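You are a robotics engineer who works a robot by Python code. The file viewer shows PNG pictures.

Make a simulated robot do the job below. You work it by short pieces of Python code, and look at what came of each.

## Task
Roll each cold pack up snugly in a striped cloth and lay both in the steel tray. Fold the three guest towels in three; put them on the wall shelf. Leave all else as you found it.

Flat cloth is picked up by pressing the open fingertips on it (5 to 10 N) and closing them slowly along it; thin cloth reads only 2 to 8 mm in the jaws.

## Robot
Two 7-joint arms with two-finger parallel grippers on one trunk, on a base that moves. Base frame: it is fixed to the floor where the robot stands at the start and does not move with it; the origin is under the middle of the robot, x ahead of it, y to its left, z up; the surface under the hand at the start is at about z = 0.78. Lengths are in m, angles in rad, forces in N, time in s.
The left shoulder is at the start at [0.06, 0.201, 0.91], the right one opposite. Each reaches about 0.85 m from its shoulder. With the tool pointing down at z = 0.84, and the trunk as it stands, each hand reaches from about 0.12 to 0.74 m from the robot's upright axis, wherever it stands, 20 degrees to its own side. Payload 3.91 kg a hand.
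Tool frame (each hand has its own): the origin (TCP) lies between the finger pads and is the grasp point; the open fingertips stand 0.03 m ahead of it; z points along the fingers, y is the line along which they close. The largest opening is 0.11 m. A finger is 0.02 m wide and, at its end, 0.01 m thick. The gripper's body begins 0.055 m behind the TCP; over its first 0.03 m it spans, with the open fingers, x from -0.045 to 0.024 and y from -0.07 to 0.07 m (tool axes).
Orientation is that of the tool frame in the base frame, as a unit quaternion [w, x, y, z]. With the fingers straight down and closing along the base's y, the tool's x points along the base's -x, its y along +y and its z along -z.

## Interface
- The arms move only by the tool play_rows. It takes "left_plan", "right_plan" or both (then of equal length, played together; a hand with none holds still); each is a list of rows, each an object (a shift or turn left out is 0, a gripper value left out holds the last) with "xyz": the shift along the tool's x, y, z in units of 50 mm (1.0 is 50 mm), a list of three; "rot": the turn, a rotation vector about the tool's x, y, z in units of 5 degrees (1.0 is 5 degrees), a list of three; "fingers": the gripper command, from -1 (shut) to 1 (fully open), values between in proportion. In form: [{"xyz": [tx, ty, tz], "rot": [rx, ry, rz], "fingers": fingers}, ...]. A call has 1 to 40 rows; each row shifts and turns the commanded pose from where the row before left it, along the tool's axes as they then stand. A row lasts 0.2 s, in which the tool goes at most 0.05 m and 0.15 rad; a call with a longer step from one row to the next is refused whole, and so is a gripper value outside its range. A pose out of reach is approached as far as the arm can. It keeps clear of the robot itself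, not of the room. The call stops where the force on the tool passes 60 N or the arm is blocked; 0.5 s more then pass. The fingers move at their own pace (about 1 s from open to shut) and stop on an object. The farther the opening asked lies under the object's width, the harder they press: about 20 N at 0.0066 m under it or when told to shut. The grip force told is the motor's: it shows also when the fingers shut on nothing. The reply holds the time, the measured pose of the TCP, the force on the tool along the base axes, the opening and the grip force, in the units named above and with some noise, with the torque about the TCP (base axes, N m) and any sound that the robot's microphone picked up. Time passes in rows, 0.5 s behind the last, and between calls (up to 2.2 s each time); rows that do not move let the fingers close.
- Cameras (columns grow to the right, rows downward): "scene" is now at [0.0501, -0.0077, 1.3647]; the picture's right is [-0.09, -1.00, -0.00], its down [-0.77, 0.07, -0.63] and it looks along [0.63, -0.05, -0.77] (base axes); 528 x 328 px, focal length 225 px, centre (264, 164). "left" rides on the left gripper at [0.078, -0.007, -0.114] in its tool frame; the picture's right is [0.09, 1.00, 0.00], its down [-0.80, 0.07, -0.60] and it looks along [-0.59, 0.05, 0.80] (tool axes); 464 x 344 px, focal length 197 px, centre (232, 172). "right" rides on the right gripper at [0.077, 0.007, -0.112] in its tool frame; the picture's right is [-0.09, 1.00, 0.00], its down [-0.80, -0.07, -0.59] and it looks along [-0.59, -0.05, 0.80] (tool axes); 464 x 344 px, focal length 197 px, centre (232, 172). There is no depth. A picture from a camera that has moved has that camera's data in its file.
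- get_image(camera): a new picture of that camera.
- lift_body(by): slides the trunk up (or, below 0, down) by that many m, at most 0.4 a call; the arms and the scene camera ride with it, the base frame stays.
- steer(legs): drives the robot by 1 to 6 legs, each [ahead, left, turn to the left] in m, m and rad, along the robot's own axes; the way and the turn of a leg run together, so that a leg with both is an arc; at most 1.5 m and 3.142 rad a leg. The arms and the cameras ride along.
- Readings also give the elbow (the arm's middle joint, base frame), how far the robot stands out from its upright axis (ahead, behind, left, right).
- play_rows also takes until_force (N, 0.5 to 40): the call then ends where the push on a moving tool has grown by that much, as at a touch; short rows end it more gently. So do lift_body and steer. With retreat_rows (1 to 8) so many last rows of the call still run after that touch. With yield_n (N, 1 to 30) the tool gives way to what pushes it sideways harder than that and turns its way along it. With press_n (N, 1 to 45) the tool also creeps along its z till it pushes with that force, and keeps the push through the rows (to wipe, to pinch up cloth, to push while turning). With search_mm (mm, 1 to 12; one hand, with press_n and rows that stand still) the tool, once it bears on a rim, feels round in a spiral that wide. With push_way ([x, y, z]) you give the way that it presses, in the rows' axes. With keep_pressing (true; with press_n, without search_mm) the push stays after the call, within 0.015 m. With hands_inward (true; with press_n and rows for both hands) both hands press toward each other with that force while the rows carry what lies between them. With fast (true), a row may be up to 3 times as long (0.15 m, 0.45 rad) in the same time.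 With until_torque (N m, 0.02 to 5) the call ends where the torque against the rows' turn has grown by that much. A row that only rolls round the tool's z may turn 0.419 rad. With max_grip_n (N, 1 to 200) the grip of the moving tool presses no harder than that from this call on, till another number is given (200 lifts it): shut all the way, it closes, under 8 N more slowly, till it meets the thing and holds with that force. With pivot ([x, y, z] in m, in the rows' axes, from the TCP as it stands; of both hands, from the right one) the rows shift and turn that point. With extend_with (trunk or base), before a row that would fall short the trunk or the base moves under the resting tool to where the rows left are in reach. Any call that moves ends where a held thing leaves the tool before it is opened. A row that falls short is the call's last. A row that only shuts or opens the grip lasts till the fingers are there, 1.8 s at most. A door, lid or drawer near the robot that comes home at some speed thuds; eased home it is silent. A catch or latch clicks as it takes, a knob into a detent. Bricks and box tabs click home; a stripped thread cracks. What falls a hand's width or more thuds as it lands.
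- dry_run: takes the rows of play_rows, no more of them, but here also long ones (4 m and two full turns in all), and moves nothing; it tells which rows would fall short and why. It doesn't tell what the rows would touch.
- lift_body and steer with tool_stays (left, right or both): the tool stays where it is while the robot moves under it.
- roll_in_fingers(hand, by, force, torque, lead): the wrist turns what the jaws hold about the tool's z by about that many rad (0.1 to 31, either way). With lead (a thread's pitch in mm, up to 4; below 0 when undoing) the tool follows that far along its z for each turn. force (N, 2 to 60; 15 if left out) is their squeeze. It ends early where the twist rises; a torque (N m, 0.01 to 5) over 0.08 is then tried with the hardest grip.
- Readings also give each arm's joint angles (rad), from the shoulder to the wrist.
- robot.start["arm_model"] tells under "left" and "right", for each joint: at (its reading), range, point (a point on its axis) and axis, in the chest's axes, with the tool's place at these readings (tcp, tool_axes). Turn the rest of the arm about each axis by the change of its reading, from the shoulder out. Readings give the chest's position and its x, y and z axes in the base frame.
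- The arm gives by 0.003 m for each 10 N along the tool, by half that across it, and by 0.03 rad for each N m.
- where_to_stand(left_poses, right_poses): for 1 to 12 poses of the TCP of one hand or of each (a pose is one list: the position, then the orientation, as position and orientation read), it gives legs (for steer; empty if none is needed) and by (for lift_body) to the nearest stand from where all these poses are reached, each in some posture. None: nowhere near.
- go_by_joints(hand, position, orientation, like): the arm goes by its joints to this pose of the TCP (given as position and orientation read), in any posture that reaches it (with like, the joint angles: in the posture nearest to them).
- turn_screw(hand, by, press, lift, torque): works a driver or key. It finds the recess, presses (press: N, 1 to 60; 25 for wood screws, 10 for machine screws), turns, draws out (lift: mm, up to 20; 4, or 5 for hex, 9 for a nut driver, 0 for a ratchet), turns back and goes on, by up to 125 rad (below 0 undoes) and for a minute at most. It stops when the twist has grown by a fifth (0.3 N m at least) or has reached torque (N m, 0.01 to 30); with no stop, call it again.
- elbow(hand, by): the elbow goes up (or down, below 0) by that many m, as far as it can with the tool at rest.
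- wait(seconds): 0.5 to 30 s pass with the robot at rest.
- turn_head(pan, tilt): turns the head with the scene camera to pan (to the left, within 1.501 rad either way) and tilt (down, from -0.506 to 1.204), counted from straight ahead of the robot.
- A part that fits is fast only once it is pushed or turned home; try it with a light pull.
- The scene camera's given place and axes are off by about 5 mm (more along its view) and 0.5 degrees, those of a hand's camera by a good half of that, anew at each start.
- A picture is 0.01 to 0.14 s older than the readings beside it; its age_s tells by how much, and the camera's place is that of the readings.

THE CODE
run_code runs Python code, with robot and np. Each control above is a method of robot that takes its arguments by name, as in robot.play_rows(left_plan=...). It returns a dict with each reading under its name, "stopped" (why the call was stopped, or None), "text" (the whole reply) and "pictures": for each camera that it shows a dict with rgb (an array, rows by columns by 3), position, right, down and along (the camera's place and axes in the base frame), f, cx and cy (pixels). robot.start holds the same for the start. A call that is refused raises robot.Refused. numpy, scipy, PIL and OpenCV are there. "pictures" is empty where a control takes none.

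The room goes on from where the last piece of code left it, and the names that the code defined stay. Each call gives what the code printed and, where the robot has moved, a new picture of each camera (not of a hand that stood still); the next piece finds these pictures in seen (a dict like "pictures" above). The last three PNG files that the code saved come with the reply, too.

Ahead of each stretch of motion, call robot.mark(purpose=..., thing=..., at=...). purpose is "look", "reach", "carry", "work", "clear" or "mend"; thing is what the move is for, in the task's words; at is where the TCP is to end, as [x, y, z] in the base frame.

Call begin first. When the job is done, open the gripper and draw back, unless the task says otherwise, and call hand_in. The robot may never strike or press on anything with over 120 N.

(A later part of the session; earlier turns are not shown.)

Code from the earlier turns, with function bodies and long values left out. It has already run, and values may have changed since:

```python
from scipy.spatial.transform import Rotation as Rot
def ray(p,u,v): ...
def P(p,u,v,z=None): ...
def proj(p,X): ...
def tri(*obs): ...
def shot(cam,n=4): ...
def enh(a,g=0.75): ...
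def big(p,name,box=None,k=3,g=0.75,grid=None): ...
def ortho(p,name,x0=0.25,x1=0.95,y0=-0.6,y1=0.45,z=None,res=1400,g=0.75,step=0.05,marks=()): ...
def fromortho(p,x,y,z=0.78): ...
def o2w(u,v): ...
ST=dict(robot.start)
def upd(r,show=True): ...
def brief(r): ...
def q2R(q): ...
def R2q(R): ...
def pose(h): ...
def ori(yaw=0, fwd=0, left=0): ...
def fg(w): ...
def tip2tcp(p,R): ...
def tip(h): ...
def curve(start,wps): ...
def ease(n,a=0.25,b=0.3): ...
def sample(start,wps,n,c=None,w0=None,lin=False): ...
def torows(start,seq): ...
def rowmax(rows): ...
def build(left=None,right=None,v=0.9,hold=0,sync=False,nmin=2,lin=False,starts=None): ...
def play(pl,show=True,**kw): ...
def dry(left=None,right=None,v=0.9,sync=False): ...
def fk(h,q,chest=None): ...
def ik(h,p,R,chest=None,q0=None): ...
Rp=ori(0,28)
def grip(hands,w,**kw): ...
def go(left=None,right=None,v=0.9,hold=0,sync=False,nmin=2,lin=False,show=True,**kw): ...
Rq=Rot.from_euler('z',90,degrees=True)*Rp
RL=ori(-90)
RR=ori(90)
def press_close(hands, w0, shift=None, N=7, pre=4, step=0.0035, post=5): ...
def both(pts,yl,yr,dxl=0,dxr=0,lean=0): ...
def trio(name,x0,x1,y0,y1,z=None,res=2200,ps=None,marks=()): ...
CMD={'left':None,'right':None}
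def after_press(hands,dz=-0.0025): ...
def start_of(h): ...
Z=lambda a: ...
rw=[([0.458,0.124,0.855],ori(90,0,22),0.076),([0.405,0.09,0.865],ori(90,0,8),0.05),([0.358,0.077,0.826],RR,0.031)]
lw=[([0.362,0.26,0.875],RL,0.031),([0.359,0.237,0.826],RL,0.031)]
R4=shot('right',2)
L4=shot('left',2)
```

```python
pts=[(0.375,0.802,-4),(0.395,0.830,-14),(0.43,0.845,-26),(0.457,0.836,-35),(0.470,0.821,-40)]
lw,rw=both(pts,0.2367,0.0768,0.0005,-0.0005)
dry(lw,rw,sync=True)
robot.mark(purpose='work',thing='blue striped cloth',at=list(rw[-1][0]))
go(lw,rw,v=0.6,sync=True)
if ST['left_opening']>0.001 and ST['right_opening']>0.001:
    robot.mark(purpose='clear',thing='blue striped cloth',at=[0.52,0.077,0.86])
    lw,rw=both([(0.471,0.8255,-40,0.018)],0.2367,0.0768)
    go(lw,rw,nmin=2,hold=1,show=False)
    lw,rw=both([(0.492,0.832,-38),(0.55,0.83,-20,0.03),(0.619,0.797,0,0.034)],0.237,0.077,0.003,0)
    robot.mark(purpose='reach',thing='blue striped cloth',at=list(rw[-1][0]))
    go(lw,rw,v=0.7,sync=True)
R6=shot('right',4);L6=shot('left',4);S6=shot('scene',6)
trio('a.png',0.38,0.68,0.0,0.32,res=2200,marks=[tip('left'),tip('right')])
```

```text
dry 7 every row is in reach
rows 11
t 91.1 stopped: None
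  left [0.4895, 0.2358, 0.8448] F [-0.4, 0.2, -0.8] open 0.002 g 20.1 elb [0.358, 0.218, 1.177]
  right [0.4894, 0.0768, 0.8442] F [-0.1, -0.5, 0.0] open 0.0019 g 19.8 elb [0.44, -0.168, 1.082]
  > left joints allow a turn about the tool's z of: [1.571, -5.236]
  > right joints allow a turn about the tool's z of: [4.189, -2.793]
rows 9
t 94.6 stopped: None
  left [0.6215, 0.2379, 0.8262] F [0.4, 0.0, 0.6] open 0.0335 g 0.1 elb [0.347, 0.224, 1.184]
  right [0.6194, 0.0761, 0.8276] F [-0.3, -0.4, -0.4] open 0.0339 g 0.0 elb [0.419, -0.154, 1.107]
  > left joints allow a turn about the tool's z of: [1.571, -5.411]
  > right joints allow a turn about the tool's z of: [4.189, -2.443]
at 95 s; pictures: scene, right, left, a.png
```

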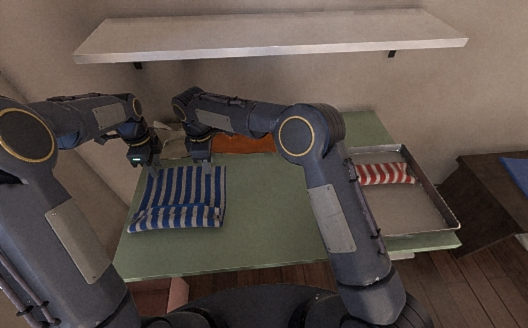

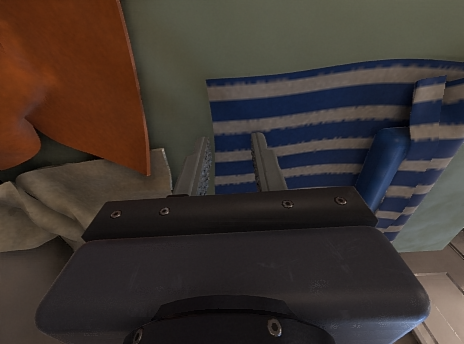

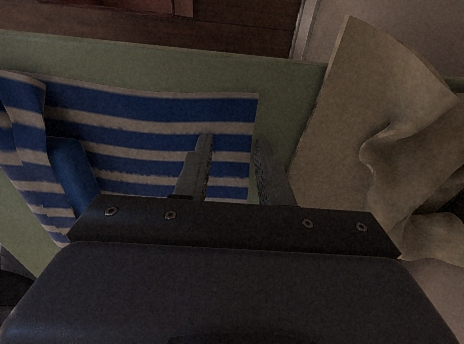

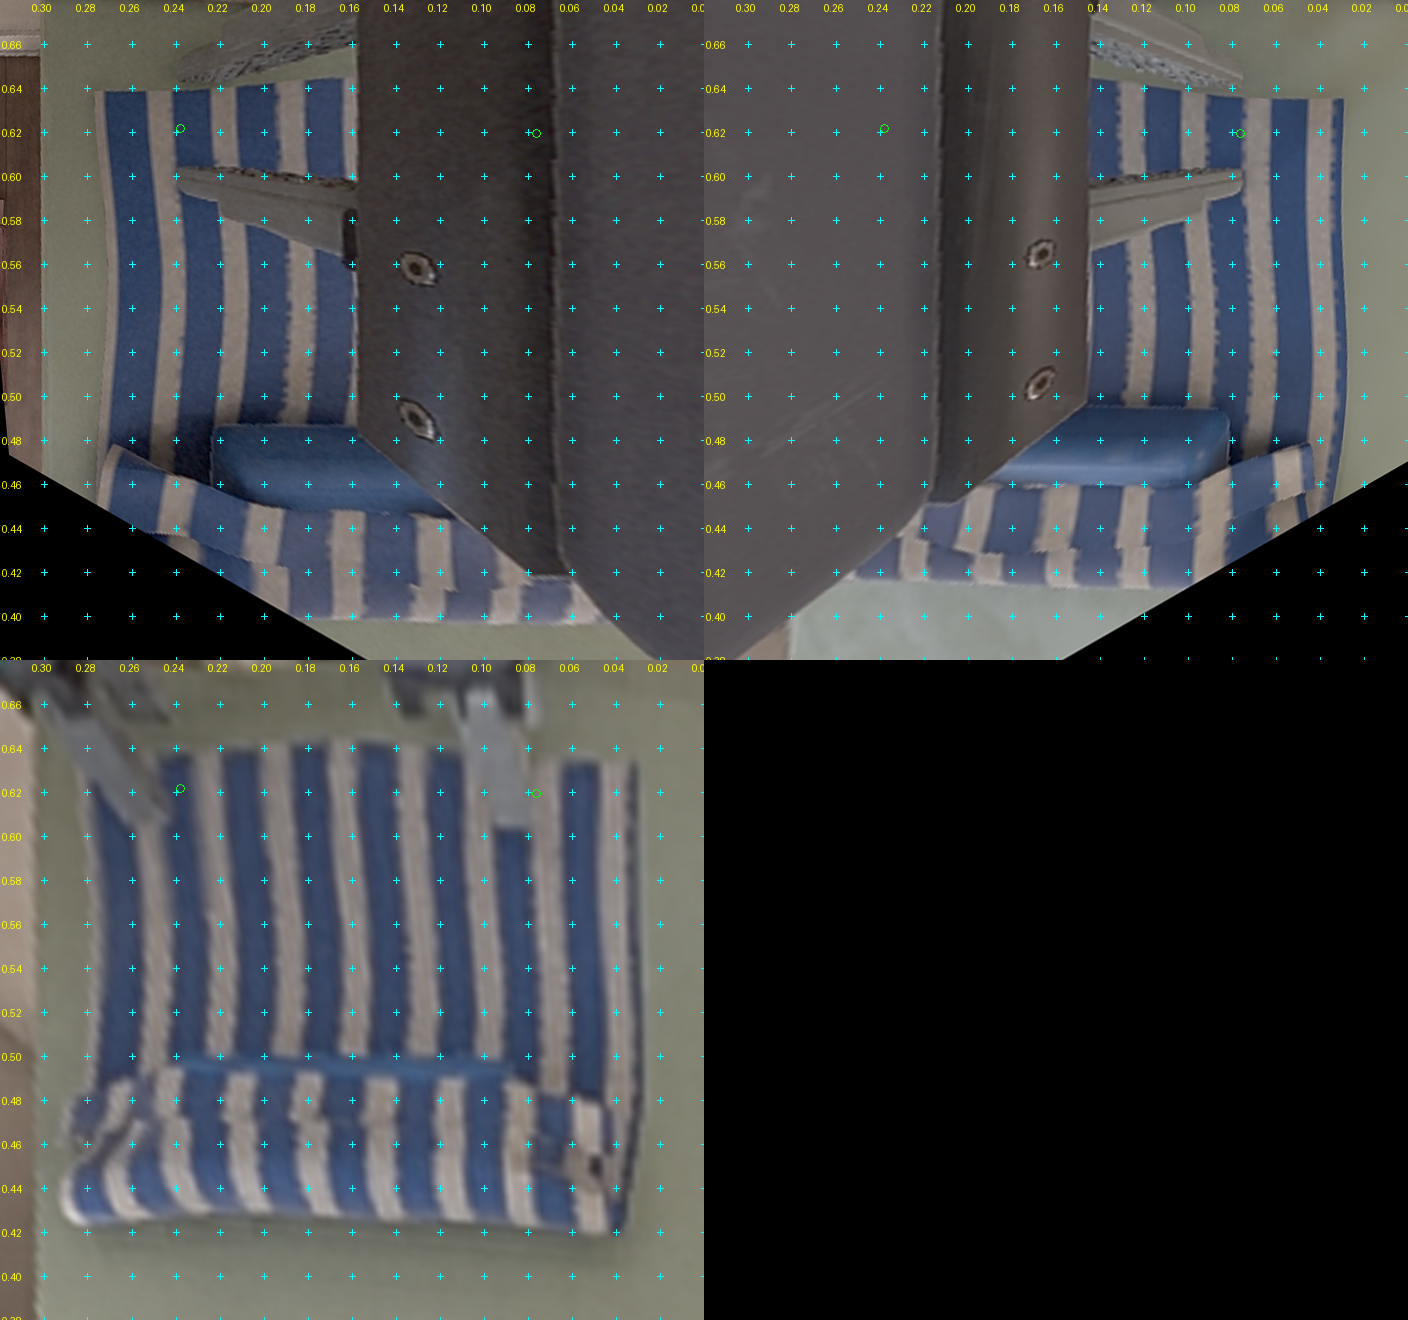

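```python
robot.mark(purpose='reach',thing='blue striped cloth',at=[0.612,0.077,0.811])
go([([0.615,0.237,0.812],RL)],[([0.612,0.077,0.8115],RR)],v=0.25,show=False)
robot.mark(purpose='work',thing='blue striped cloth',at=[0.602,0.077,0.811])
press_close(['left','right'],0.034,{'left':[-0.010,0,0],'right':[-0.010,0,0]},pre=4,post=5)
after_press(['left','right'])
R4=shot('right',2);L4=shot('left',2)
big(R4,'a.png',(130,60,330,200),4,g=0.6);big(L4,'b.png',(130,60,330,200),4,g=0.6)
pts=[(0.598,0.803,0),(0.573,0.845,3),(0.534,0.888,6),(0.486,0.901,9),(0.43,0.897,12),(0.392,0.870,15),(0.375,0.825,18),(0.379,0.796,20)]
lw,rw=both(pts,0.237,0.077,0.0015,-0.0015)
dry(lw,rw,sync=True)
```

```text
rows 17
t 99.2 stopped: None
  left [0.6052, 0.2371, 0.8118] F [1.3, -0.6, 5.8] open 0.0023 g 2.9 elb [0.34, 0.227, 1.187]
  right [0.6025, 0.0776, 0.811] F [1.9, -0.5, 6.7] open 0.0024 g 2.0 elb [0.414, -0.157, 1.114]
  > left joints allow a turn about the tool's z of: [1.571, -5.411]
  > right joints allow a turn about the tool's z of: [4.363, -2.618]
dry 11 every row is in reach
at 99 s; pictures: scene, right, left, a.png, b.png
```

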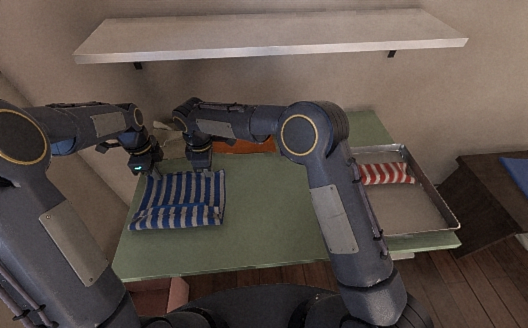

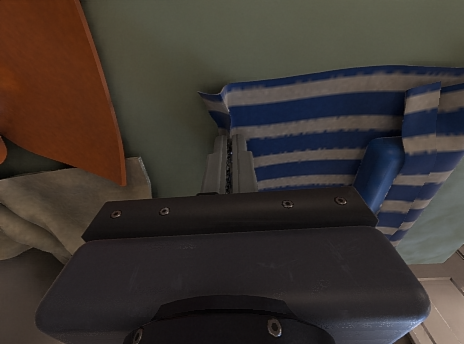

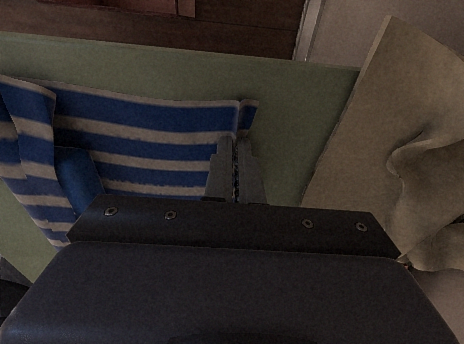

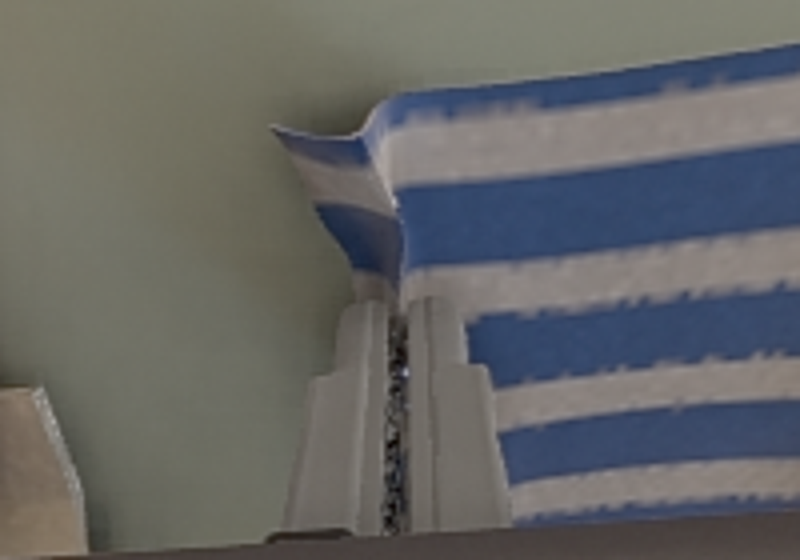

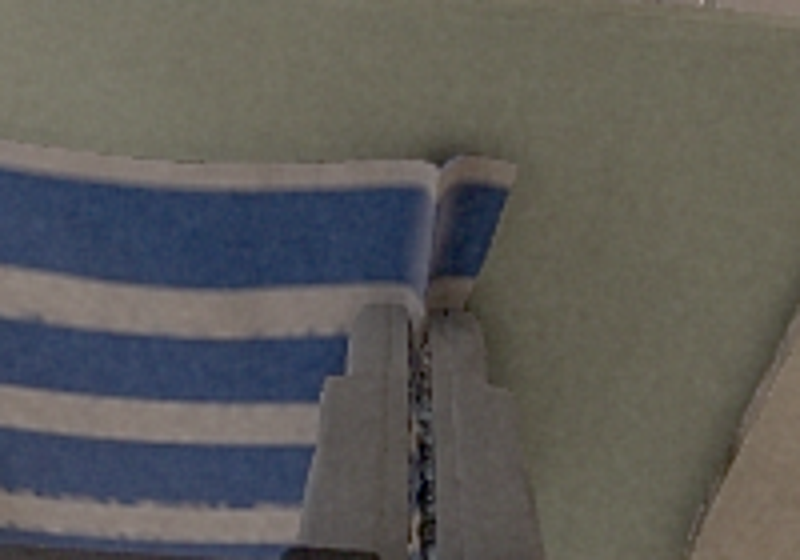

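```python
robot.mark(purpose='work',thing='blue striped cloth',at=list(rw[-1][0]))
go(lw,rw,v=0.55,sync=True)
R6=shot('right',4);L6=shot('left',4);S6=shot('scene',4)
big(R6,'a.png',(40,20,400,220),3.5,g=0.6);big(L6,'b.png',(70,20,430,220),3.5,g=0.6)
trio('c.png',0.32,0.56,0.0,0.32,z=0.795,res=2000,marks=[tip('left'),tip('right')])
```

```text
rows 19
t 103.4 stopped: None
  left [0.3691, 0.2371, 0.8261] F [0.1, -1.2, 0.7] open 0.0022 g 2.7 elb [0.049, 0.286, 1.199]
  right [0.3664, 0.0773, 0.825] F [0.2, 0.7, -0.3] open 0.0022 g 2.3 elb [0.267, -0.161, 1.218]
  > left joints allow a turn about the tool's z of: [2.269, -6.109]
  > right joints allow a turn about the tool's z of: [3.142, -3.491]
at 104 s; pictures: scene, right, left, a.png, b.png, c.png
```

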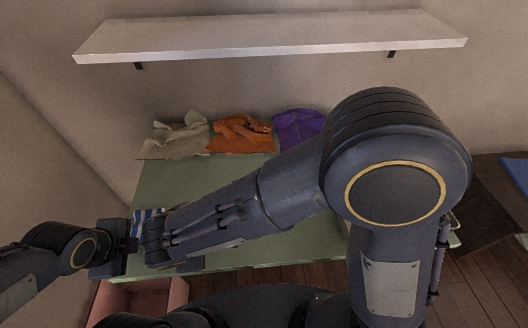

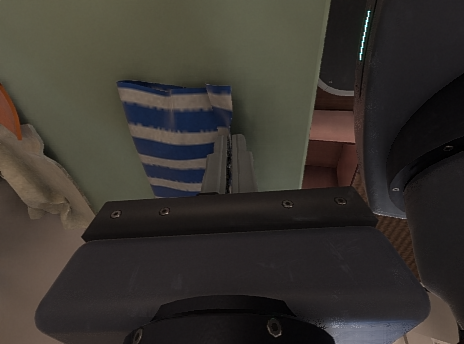

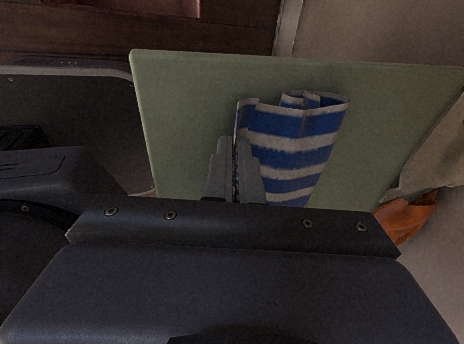

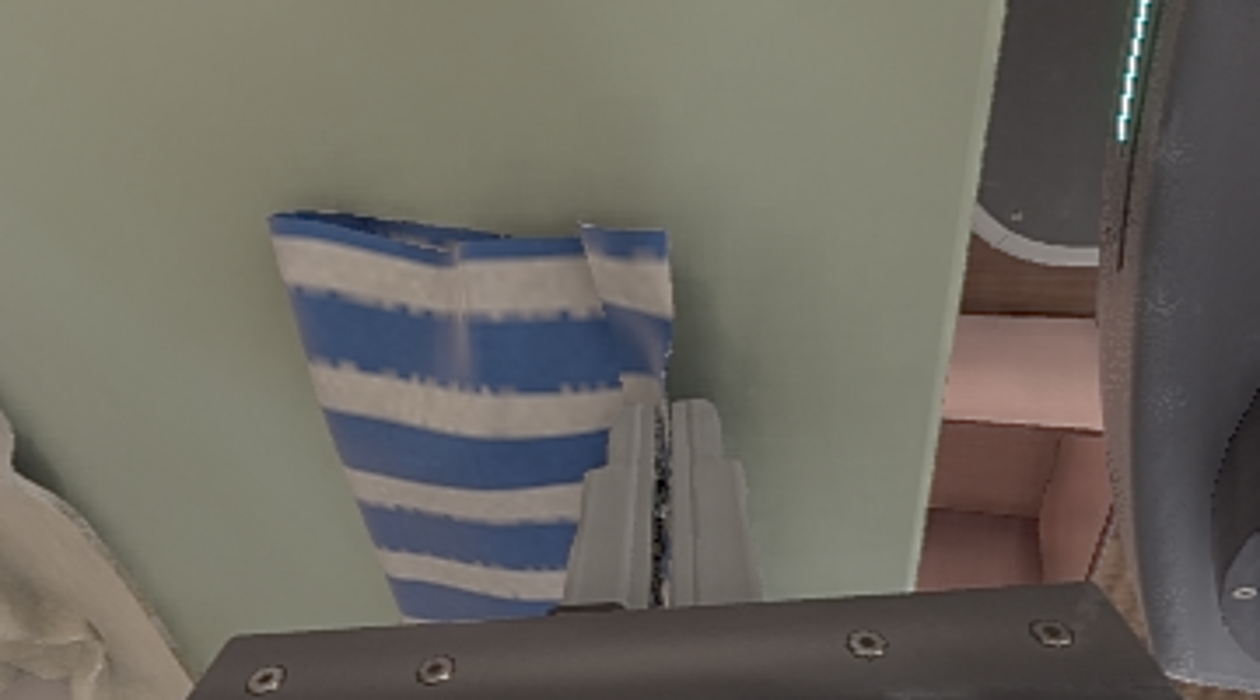

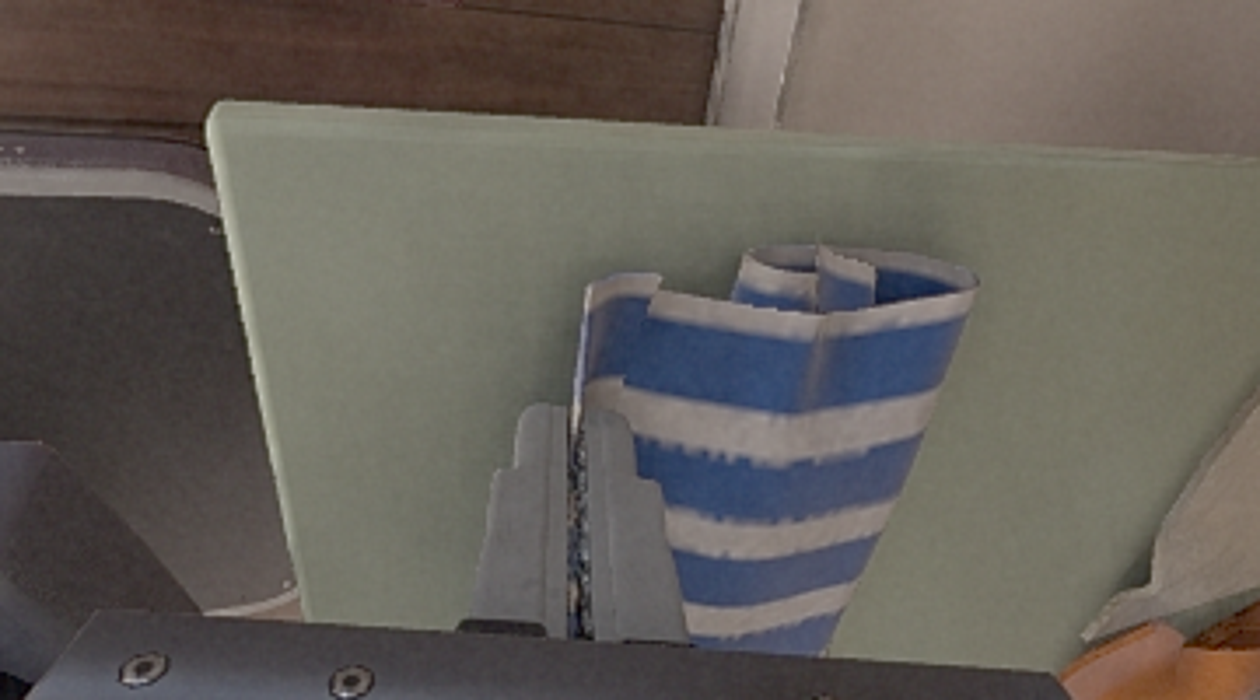

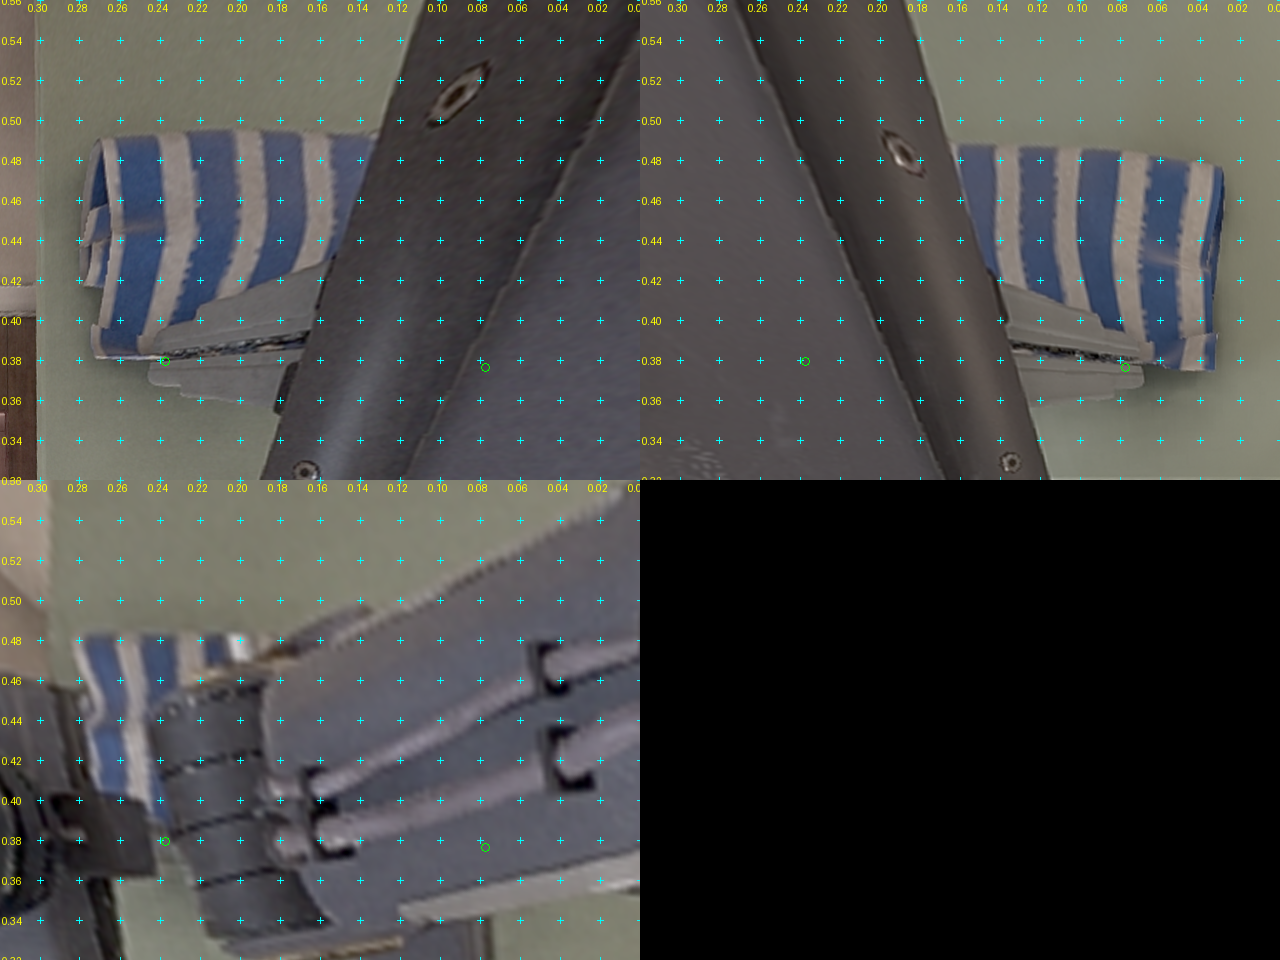

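```python
robot.mark(purpose='clear',thing='blue striped cloth',at=[0.35,0.077,0.85])
lw,rw=both([(0.378,0.798,20,0.022)],0.237,0.077,0.0015,-0.0015)
go(lw,rw,nmin=2,hold=1,show=False)
l1,r1=both([(0.362,0.812,17),(0.360,0.835,12)],0.237,0.077)
lw=l1+[([0.40,0.31,0.90],RL),([0.46,0.36,0.91],RL,0.05)]
rw=r1+[([0.395,0.105,0.885],ori(90,5),0.05),([0.452,0.154,0.875],RR,0.084)]
dry(lw,rw,sync=True)
robot.mark(purpose='reach',thing='blue rolled cold pack',at=[0.452,0.154,0.875])
go(lw,rw,v=0.9,sync=True)
R6=shot('right',4);L6=shot('left',4);S6=shot('scene',6)
trio('a.png',0.32,0.56,0.0,0.32,z=0.80,marks=[tip('left'),tip('right')])
```

```text
dry 8 every row is in reach
rows 8
t 106.8 stopped: None
  left [0.4602, 0.3596, 0.9093] F [-0.2, -0.1, 0.8] open 0.05 g 0.1 elb [0.184, 0.263, 1.229]
  right [0.4516, 0.1541, 0.8758] F [0.2, -0.3, -0.5] open 0.0838 g 0.0 elb [0.347, -0.13, 1.166]
  > left joints allow a turn about the tool's z of: [1.047, -4.887]
  > right joints allow a turn about the tool's z of: [4.189, -2.967]
at 107 s; pictures: scene, right, left, a.png
```

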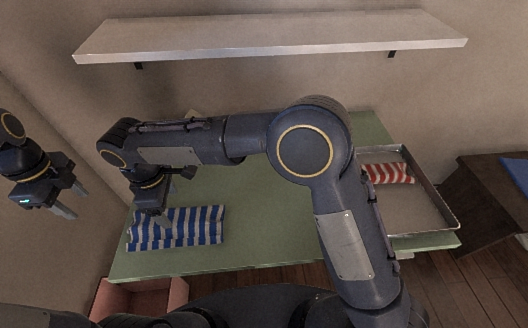

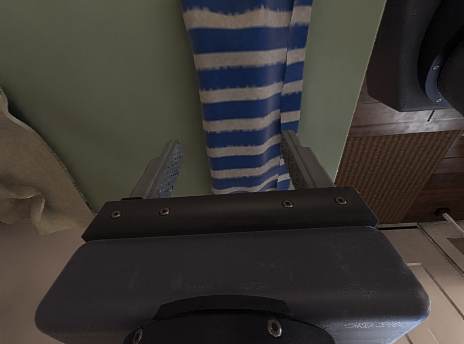

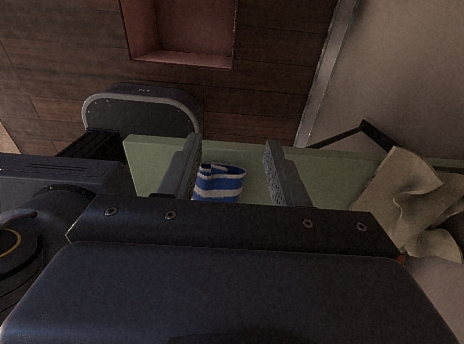

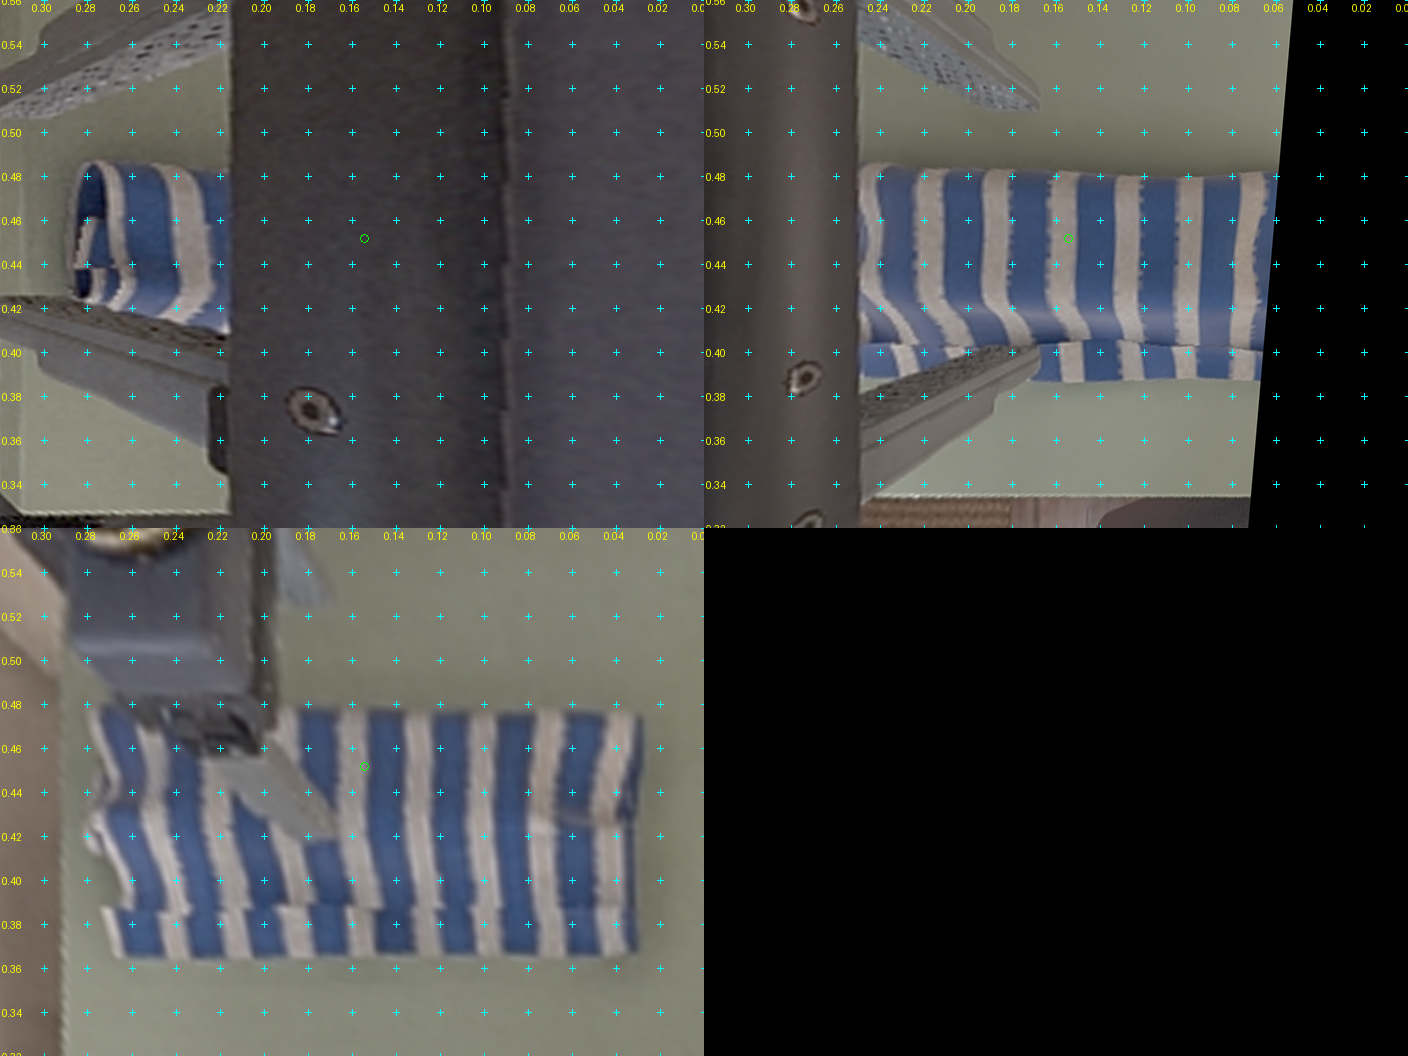

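```python
robot.mark(purpose='reach',thing='blue rolled cold pack',at=[0.45,0.154,0.8155])
go(right=[([0.45,0.154,0.85],RR,0.078),([0.45,0.154,0.816],RR,0.078)],v=0.4,show=False)
go(right=[([0.45,0.154,0.816],RR,0.04)],nmin=2,hold=4,max_grip_n=16)
assert 0.056<ST['right_opening']<0.066
rw=[([0.451,0.148,0.885],RR),([0.46,-0.05,0.925],RR),([0.472,-0.33,0.925],RR),([0.478,-0.420,0.912],RR),([0.478,-0.431,0.875],RR)]
robot.mark(purpose='carry',thing='blue rolled cold pack',at=[0.424,-0.431,0.823])
go(right=rw,v=0.8)
S6=shot('scene',6)
big(S6,'a.png',(300,120,470,260),7,g=0.6,grid=20)
```

```text
rows 6
t 109.3 stopped: None
  left [0.4602, 0.3594, 0.9092] F [-0.3, -0.4, 0.6] open 0.05 g 0.0 elb [0.184, 0.263, 1.229]
  right [0.45, 0.1543, 0.8163] F [0.5, -0.5, 0.0] open 0.0595 g 16.0 elb [0.359, -0.118, 1.15]
  > right joints allow a turn about the tool's z of: [4.189, -2.967]
rows 28
t 115.4 stopped: None
  left [0.46, 0.3589, 0.9099] F [-0.3, -0.1, 0.8] open 0.05 g 0.0 elb [0.184, 0.263, 1.229]
  right [0.4781, -0.4319, 0.8732] F [0.0, -0.1, -2.2] open 0.0595 g 16.0 elb [0.204, -0.374, 1.222]
  > right joints allow a turn about the tool's z of: [4.887, -1.222]
at 116 s; pictures: scene, right, a.png
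```

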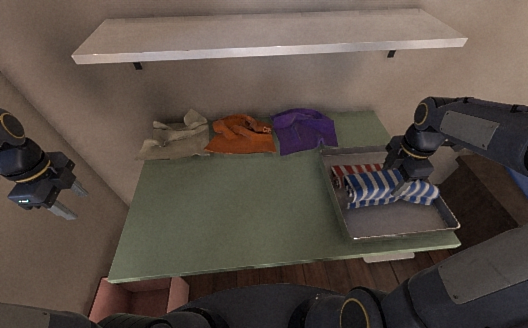

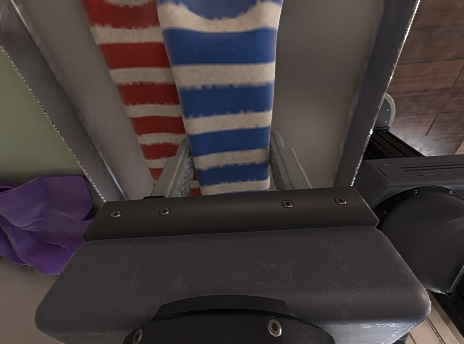

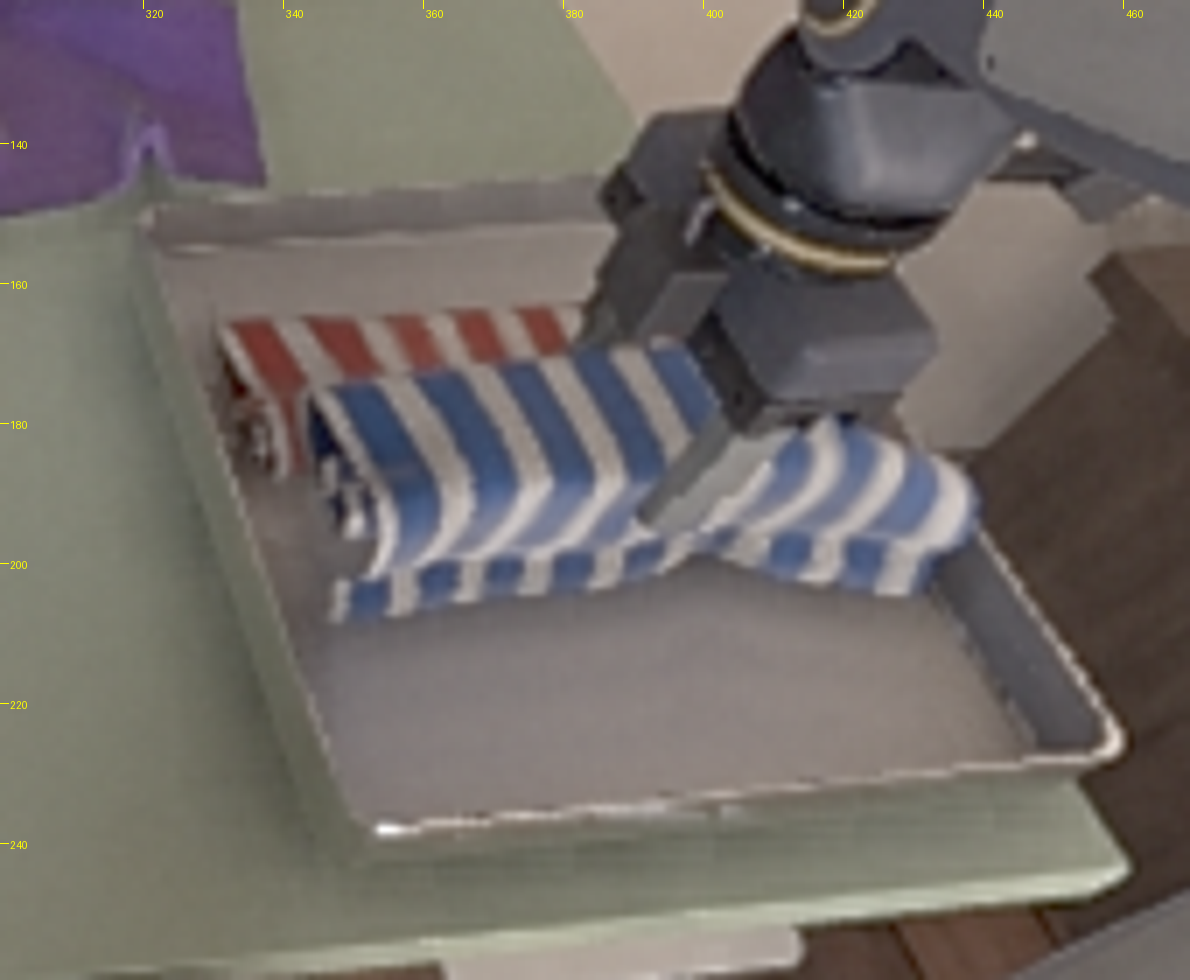

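```python
y=-0.4295
rw=[([0.477,y,0.861],RR),([0.468,y,0.846],RR),([0.451,y,0.8325],RR),([0.431,y,0.8268],RR),([0.425,y,0.8235],RR)]
robot.mark(purpose='carry',thing='blue rolled cold pack',at=[0.425,y,0.8235])
go(right=rw,v=0.22,hold=2)
S7=shot('scene',16)
big(S7,'a.png',(300,120,470,260),6,g=0.6,grid=20)
big(S7,'b.png',(125,95,345,175),7,g=0.6,grid=20)
ortho(S7,'c.png',x0=0.62,x1=0.95,y0=-0.42,y1=0.38,z=0.783,res=1900,step=0.02,g=0.6)
```

```text
rows 12
t 118.1 stopped: None
  left [0.4601, 0.359, 0.9097] F [-0.2, 0.0, 0.5] open 0.05 g 0.0 elb [0.184, 0.263, 1.229]
  right [0.4254, -0.4291, 0.8243] F [0.6, -0.4, 0.1] open 0.0595 g 15.3 elb [0.188, -0.373, 1.224]
  > right joints allow a turn about the tool's z of: [4.887, -1.222]
at 118 s; pictures: scene, right, a.png, b.png, c.png
```

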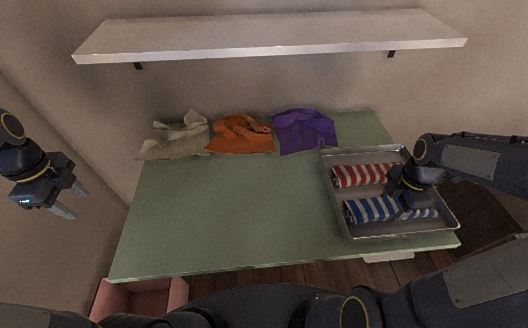

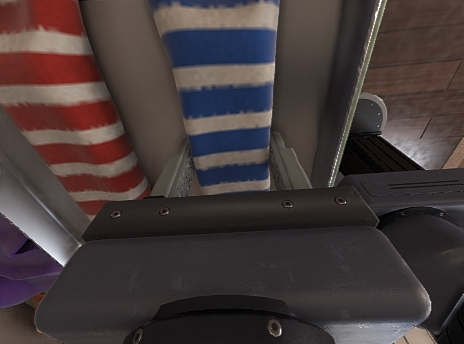

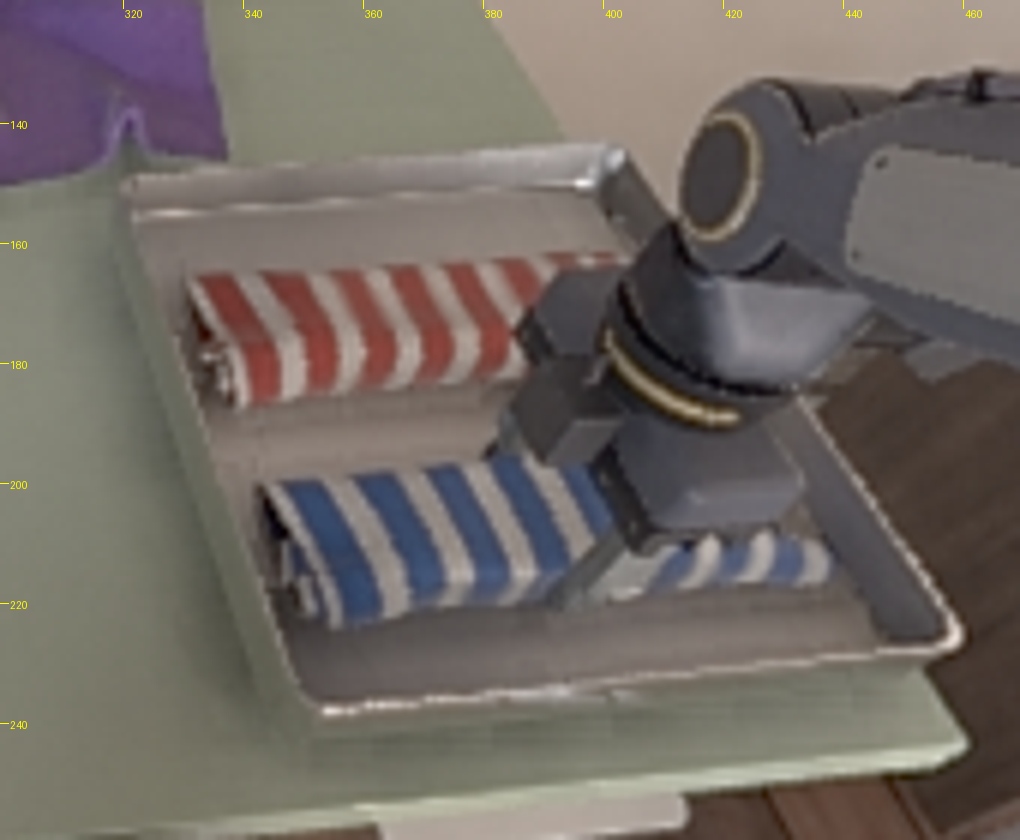

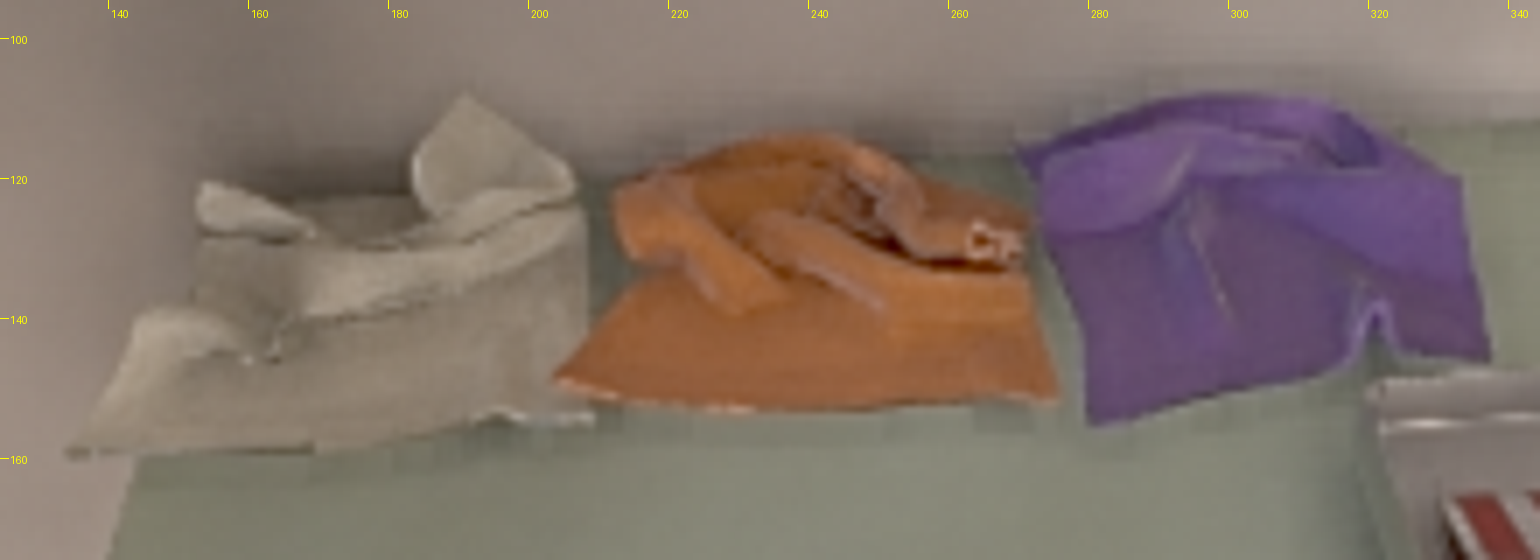

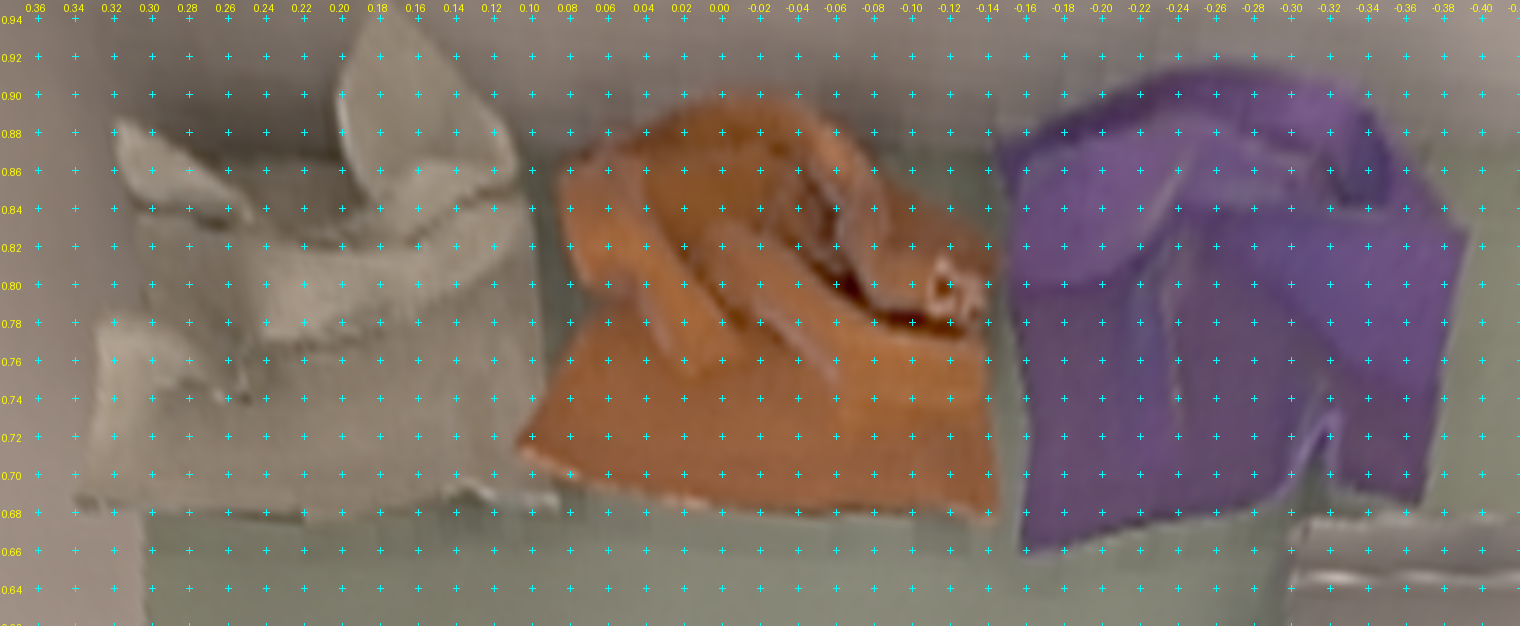

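```python
robot.mark(purpose='clear',thing='blue rolled cold pack',at=[0.425,-0.429,0.87])
go(right=[([0.4254,-0.4291,0.8243],RR,0.08)],nmin=2,hold=1,show=False,max_grip_n=200)
rw=[([0.426,-0.428,0.868],RR,0.08),([0.47,-0.36,0.895],RR,0.07),([0.60,-0.18,0.865],RR,0.05),([0.703,-0.108,0.832],RR,0.042)]
lw=[([0.52,0.25,0.895],ori(-94),0.046),([0.63,0.11,0.86],ori(-102),0.042),([0.722,0.058,0.832],ori(-105),0.042)]
dry(lw,rw)
robot.mark(purpose='reach',thing='orange guest towel',at=[0.703,-0.108,0.832])
go(lw,rw)
R6=shot('right',4);L6=shot('left',4);S6=shot('scene',6)
trio('a.png',0.63,0.87,-0.19,0.14,z=0.784,marks=[tip('left'),tip('right')])
big(S6,'b.png',(300,120,470,260),6,g=0.6,grid=20)
```

```text
dry 16 every row is in reach
rows 16
t 123.9 stopped: None
  left [0.7225, 0.0587, 0.8327] F [0.1, 0.0, 0.5] open 0.0441 g 0.2 elb [0.426, 0.123, 1.119]
  right [0.7024, -0.1071, 0.8329] F [-0.1, -0.4, 0.1] open 0.0435 g 0.1 elb [0.43, -0.246, 1.115]
  > left joints allow a turn about the tool's z of: [1.571, -5.061]
  > right joints allow a turn about the tool's z of: [4.538, -2.094]
at 124 s; pictures: scene, right, left, a.png, b.png
```

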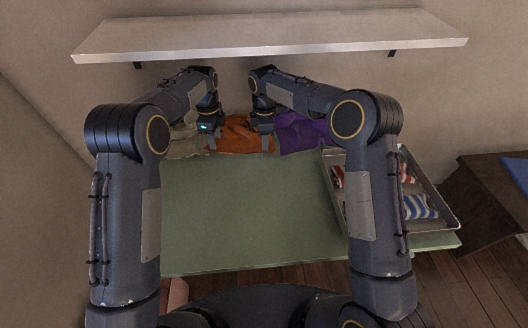

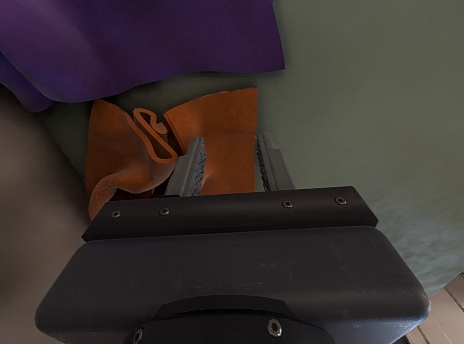

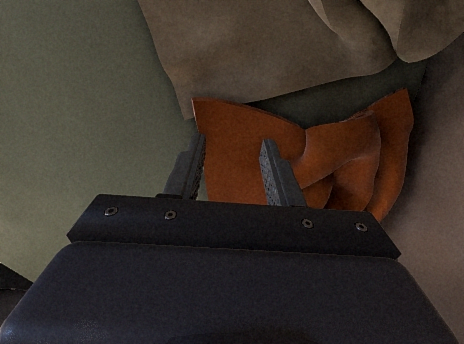

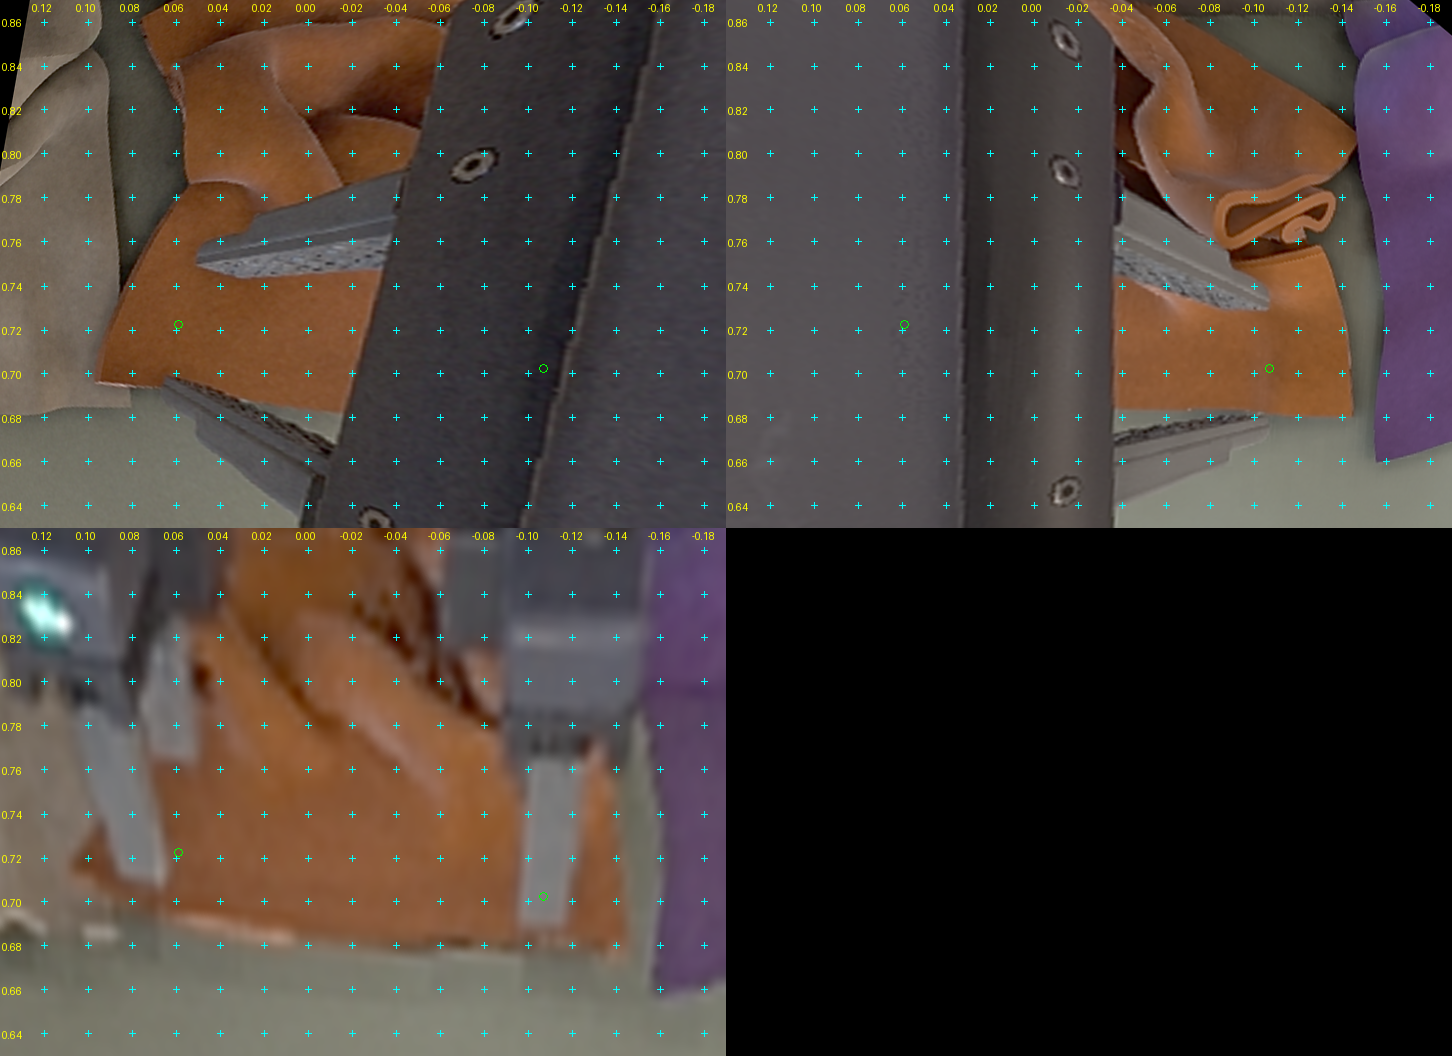

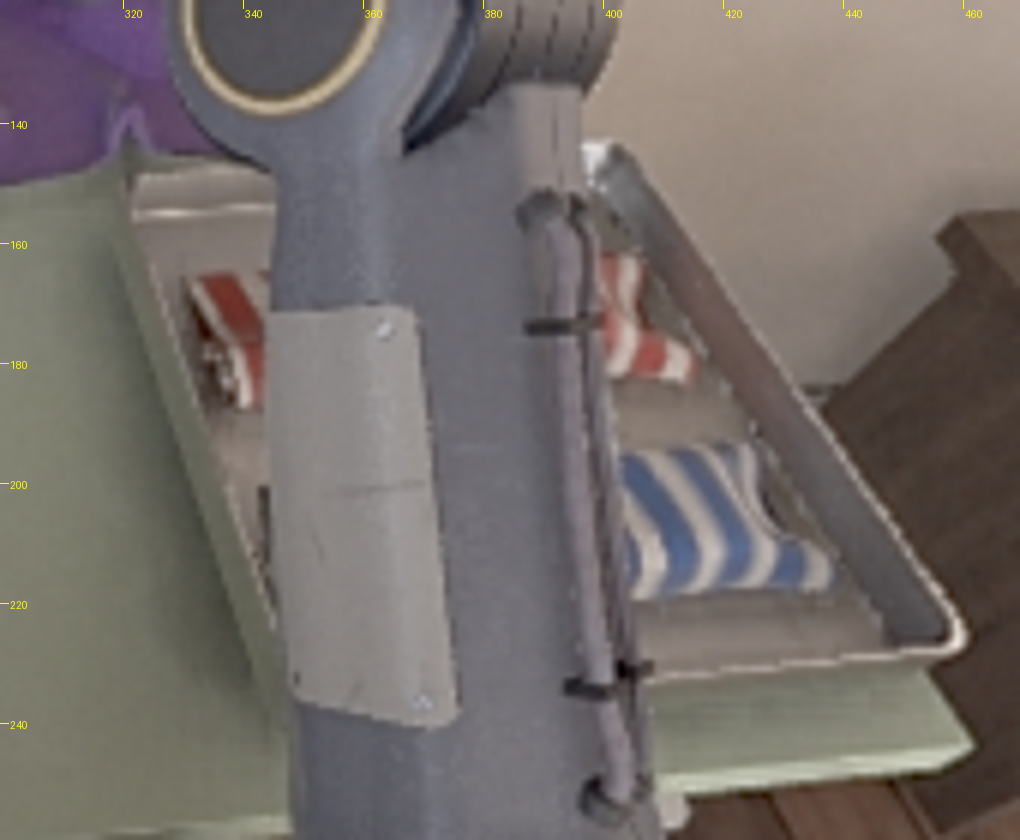

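```python
robot.mark(purpose='reach',thing='orange guest towel',at=[0.710,-0.107,0.814])
go([([0.7225,0.058,0.8155],ori(-101))],[([0.710,-0.107,0.815],RR)],v=0.25,show=False)
robot.mark(purpose='work',thing='orange guest towel',at=[0.710,-0.107,0.813])
press_close(['left','right'],0.043,None,pre=4,post=5)
after_press(['left','right'])
R4=shot('right',2);L4=shot('left',2)
big(R4,'a.png',(130,60,330,200),4,g=0.6);big(L4,'b.png',(130,60,330,200),4,g=0.6)
```

```text
rows 19
t 135.7 stopped: None
  left [0.7226, 0.0583, 0.815] F [-0.4, 0.5, 6.9] open 0.0083 g 4.9 elb [0.428, 0.121, 1.116]
  right [0.7103, -0.1066, 0.8134] F [-1.3, -1.1, 7.3] open 0.0073 g 5.4 elb [0.438, -0.243, 1.103]
  > left joints allow a turn about the tool's z of: [1.571, -5.061]
  > right joints allow a turn about the tool's z of: [4.538, -2.094]
at 136 s; pictures: scene, right, left, a.png, b.png
```

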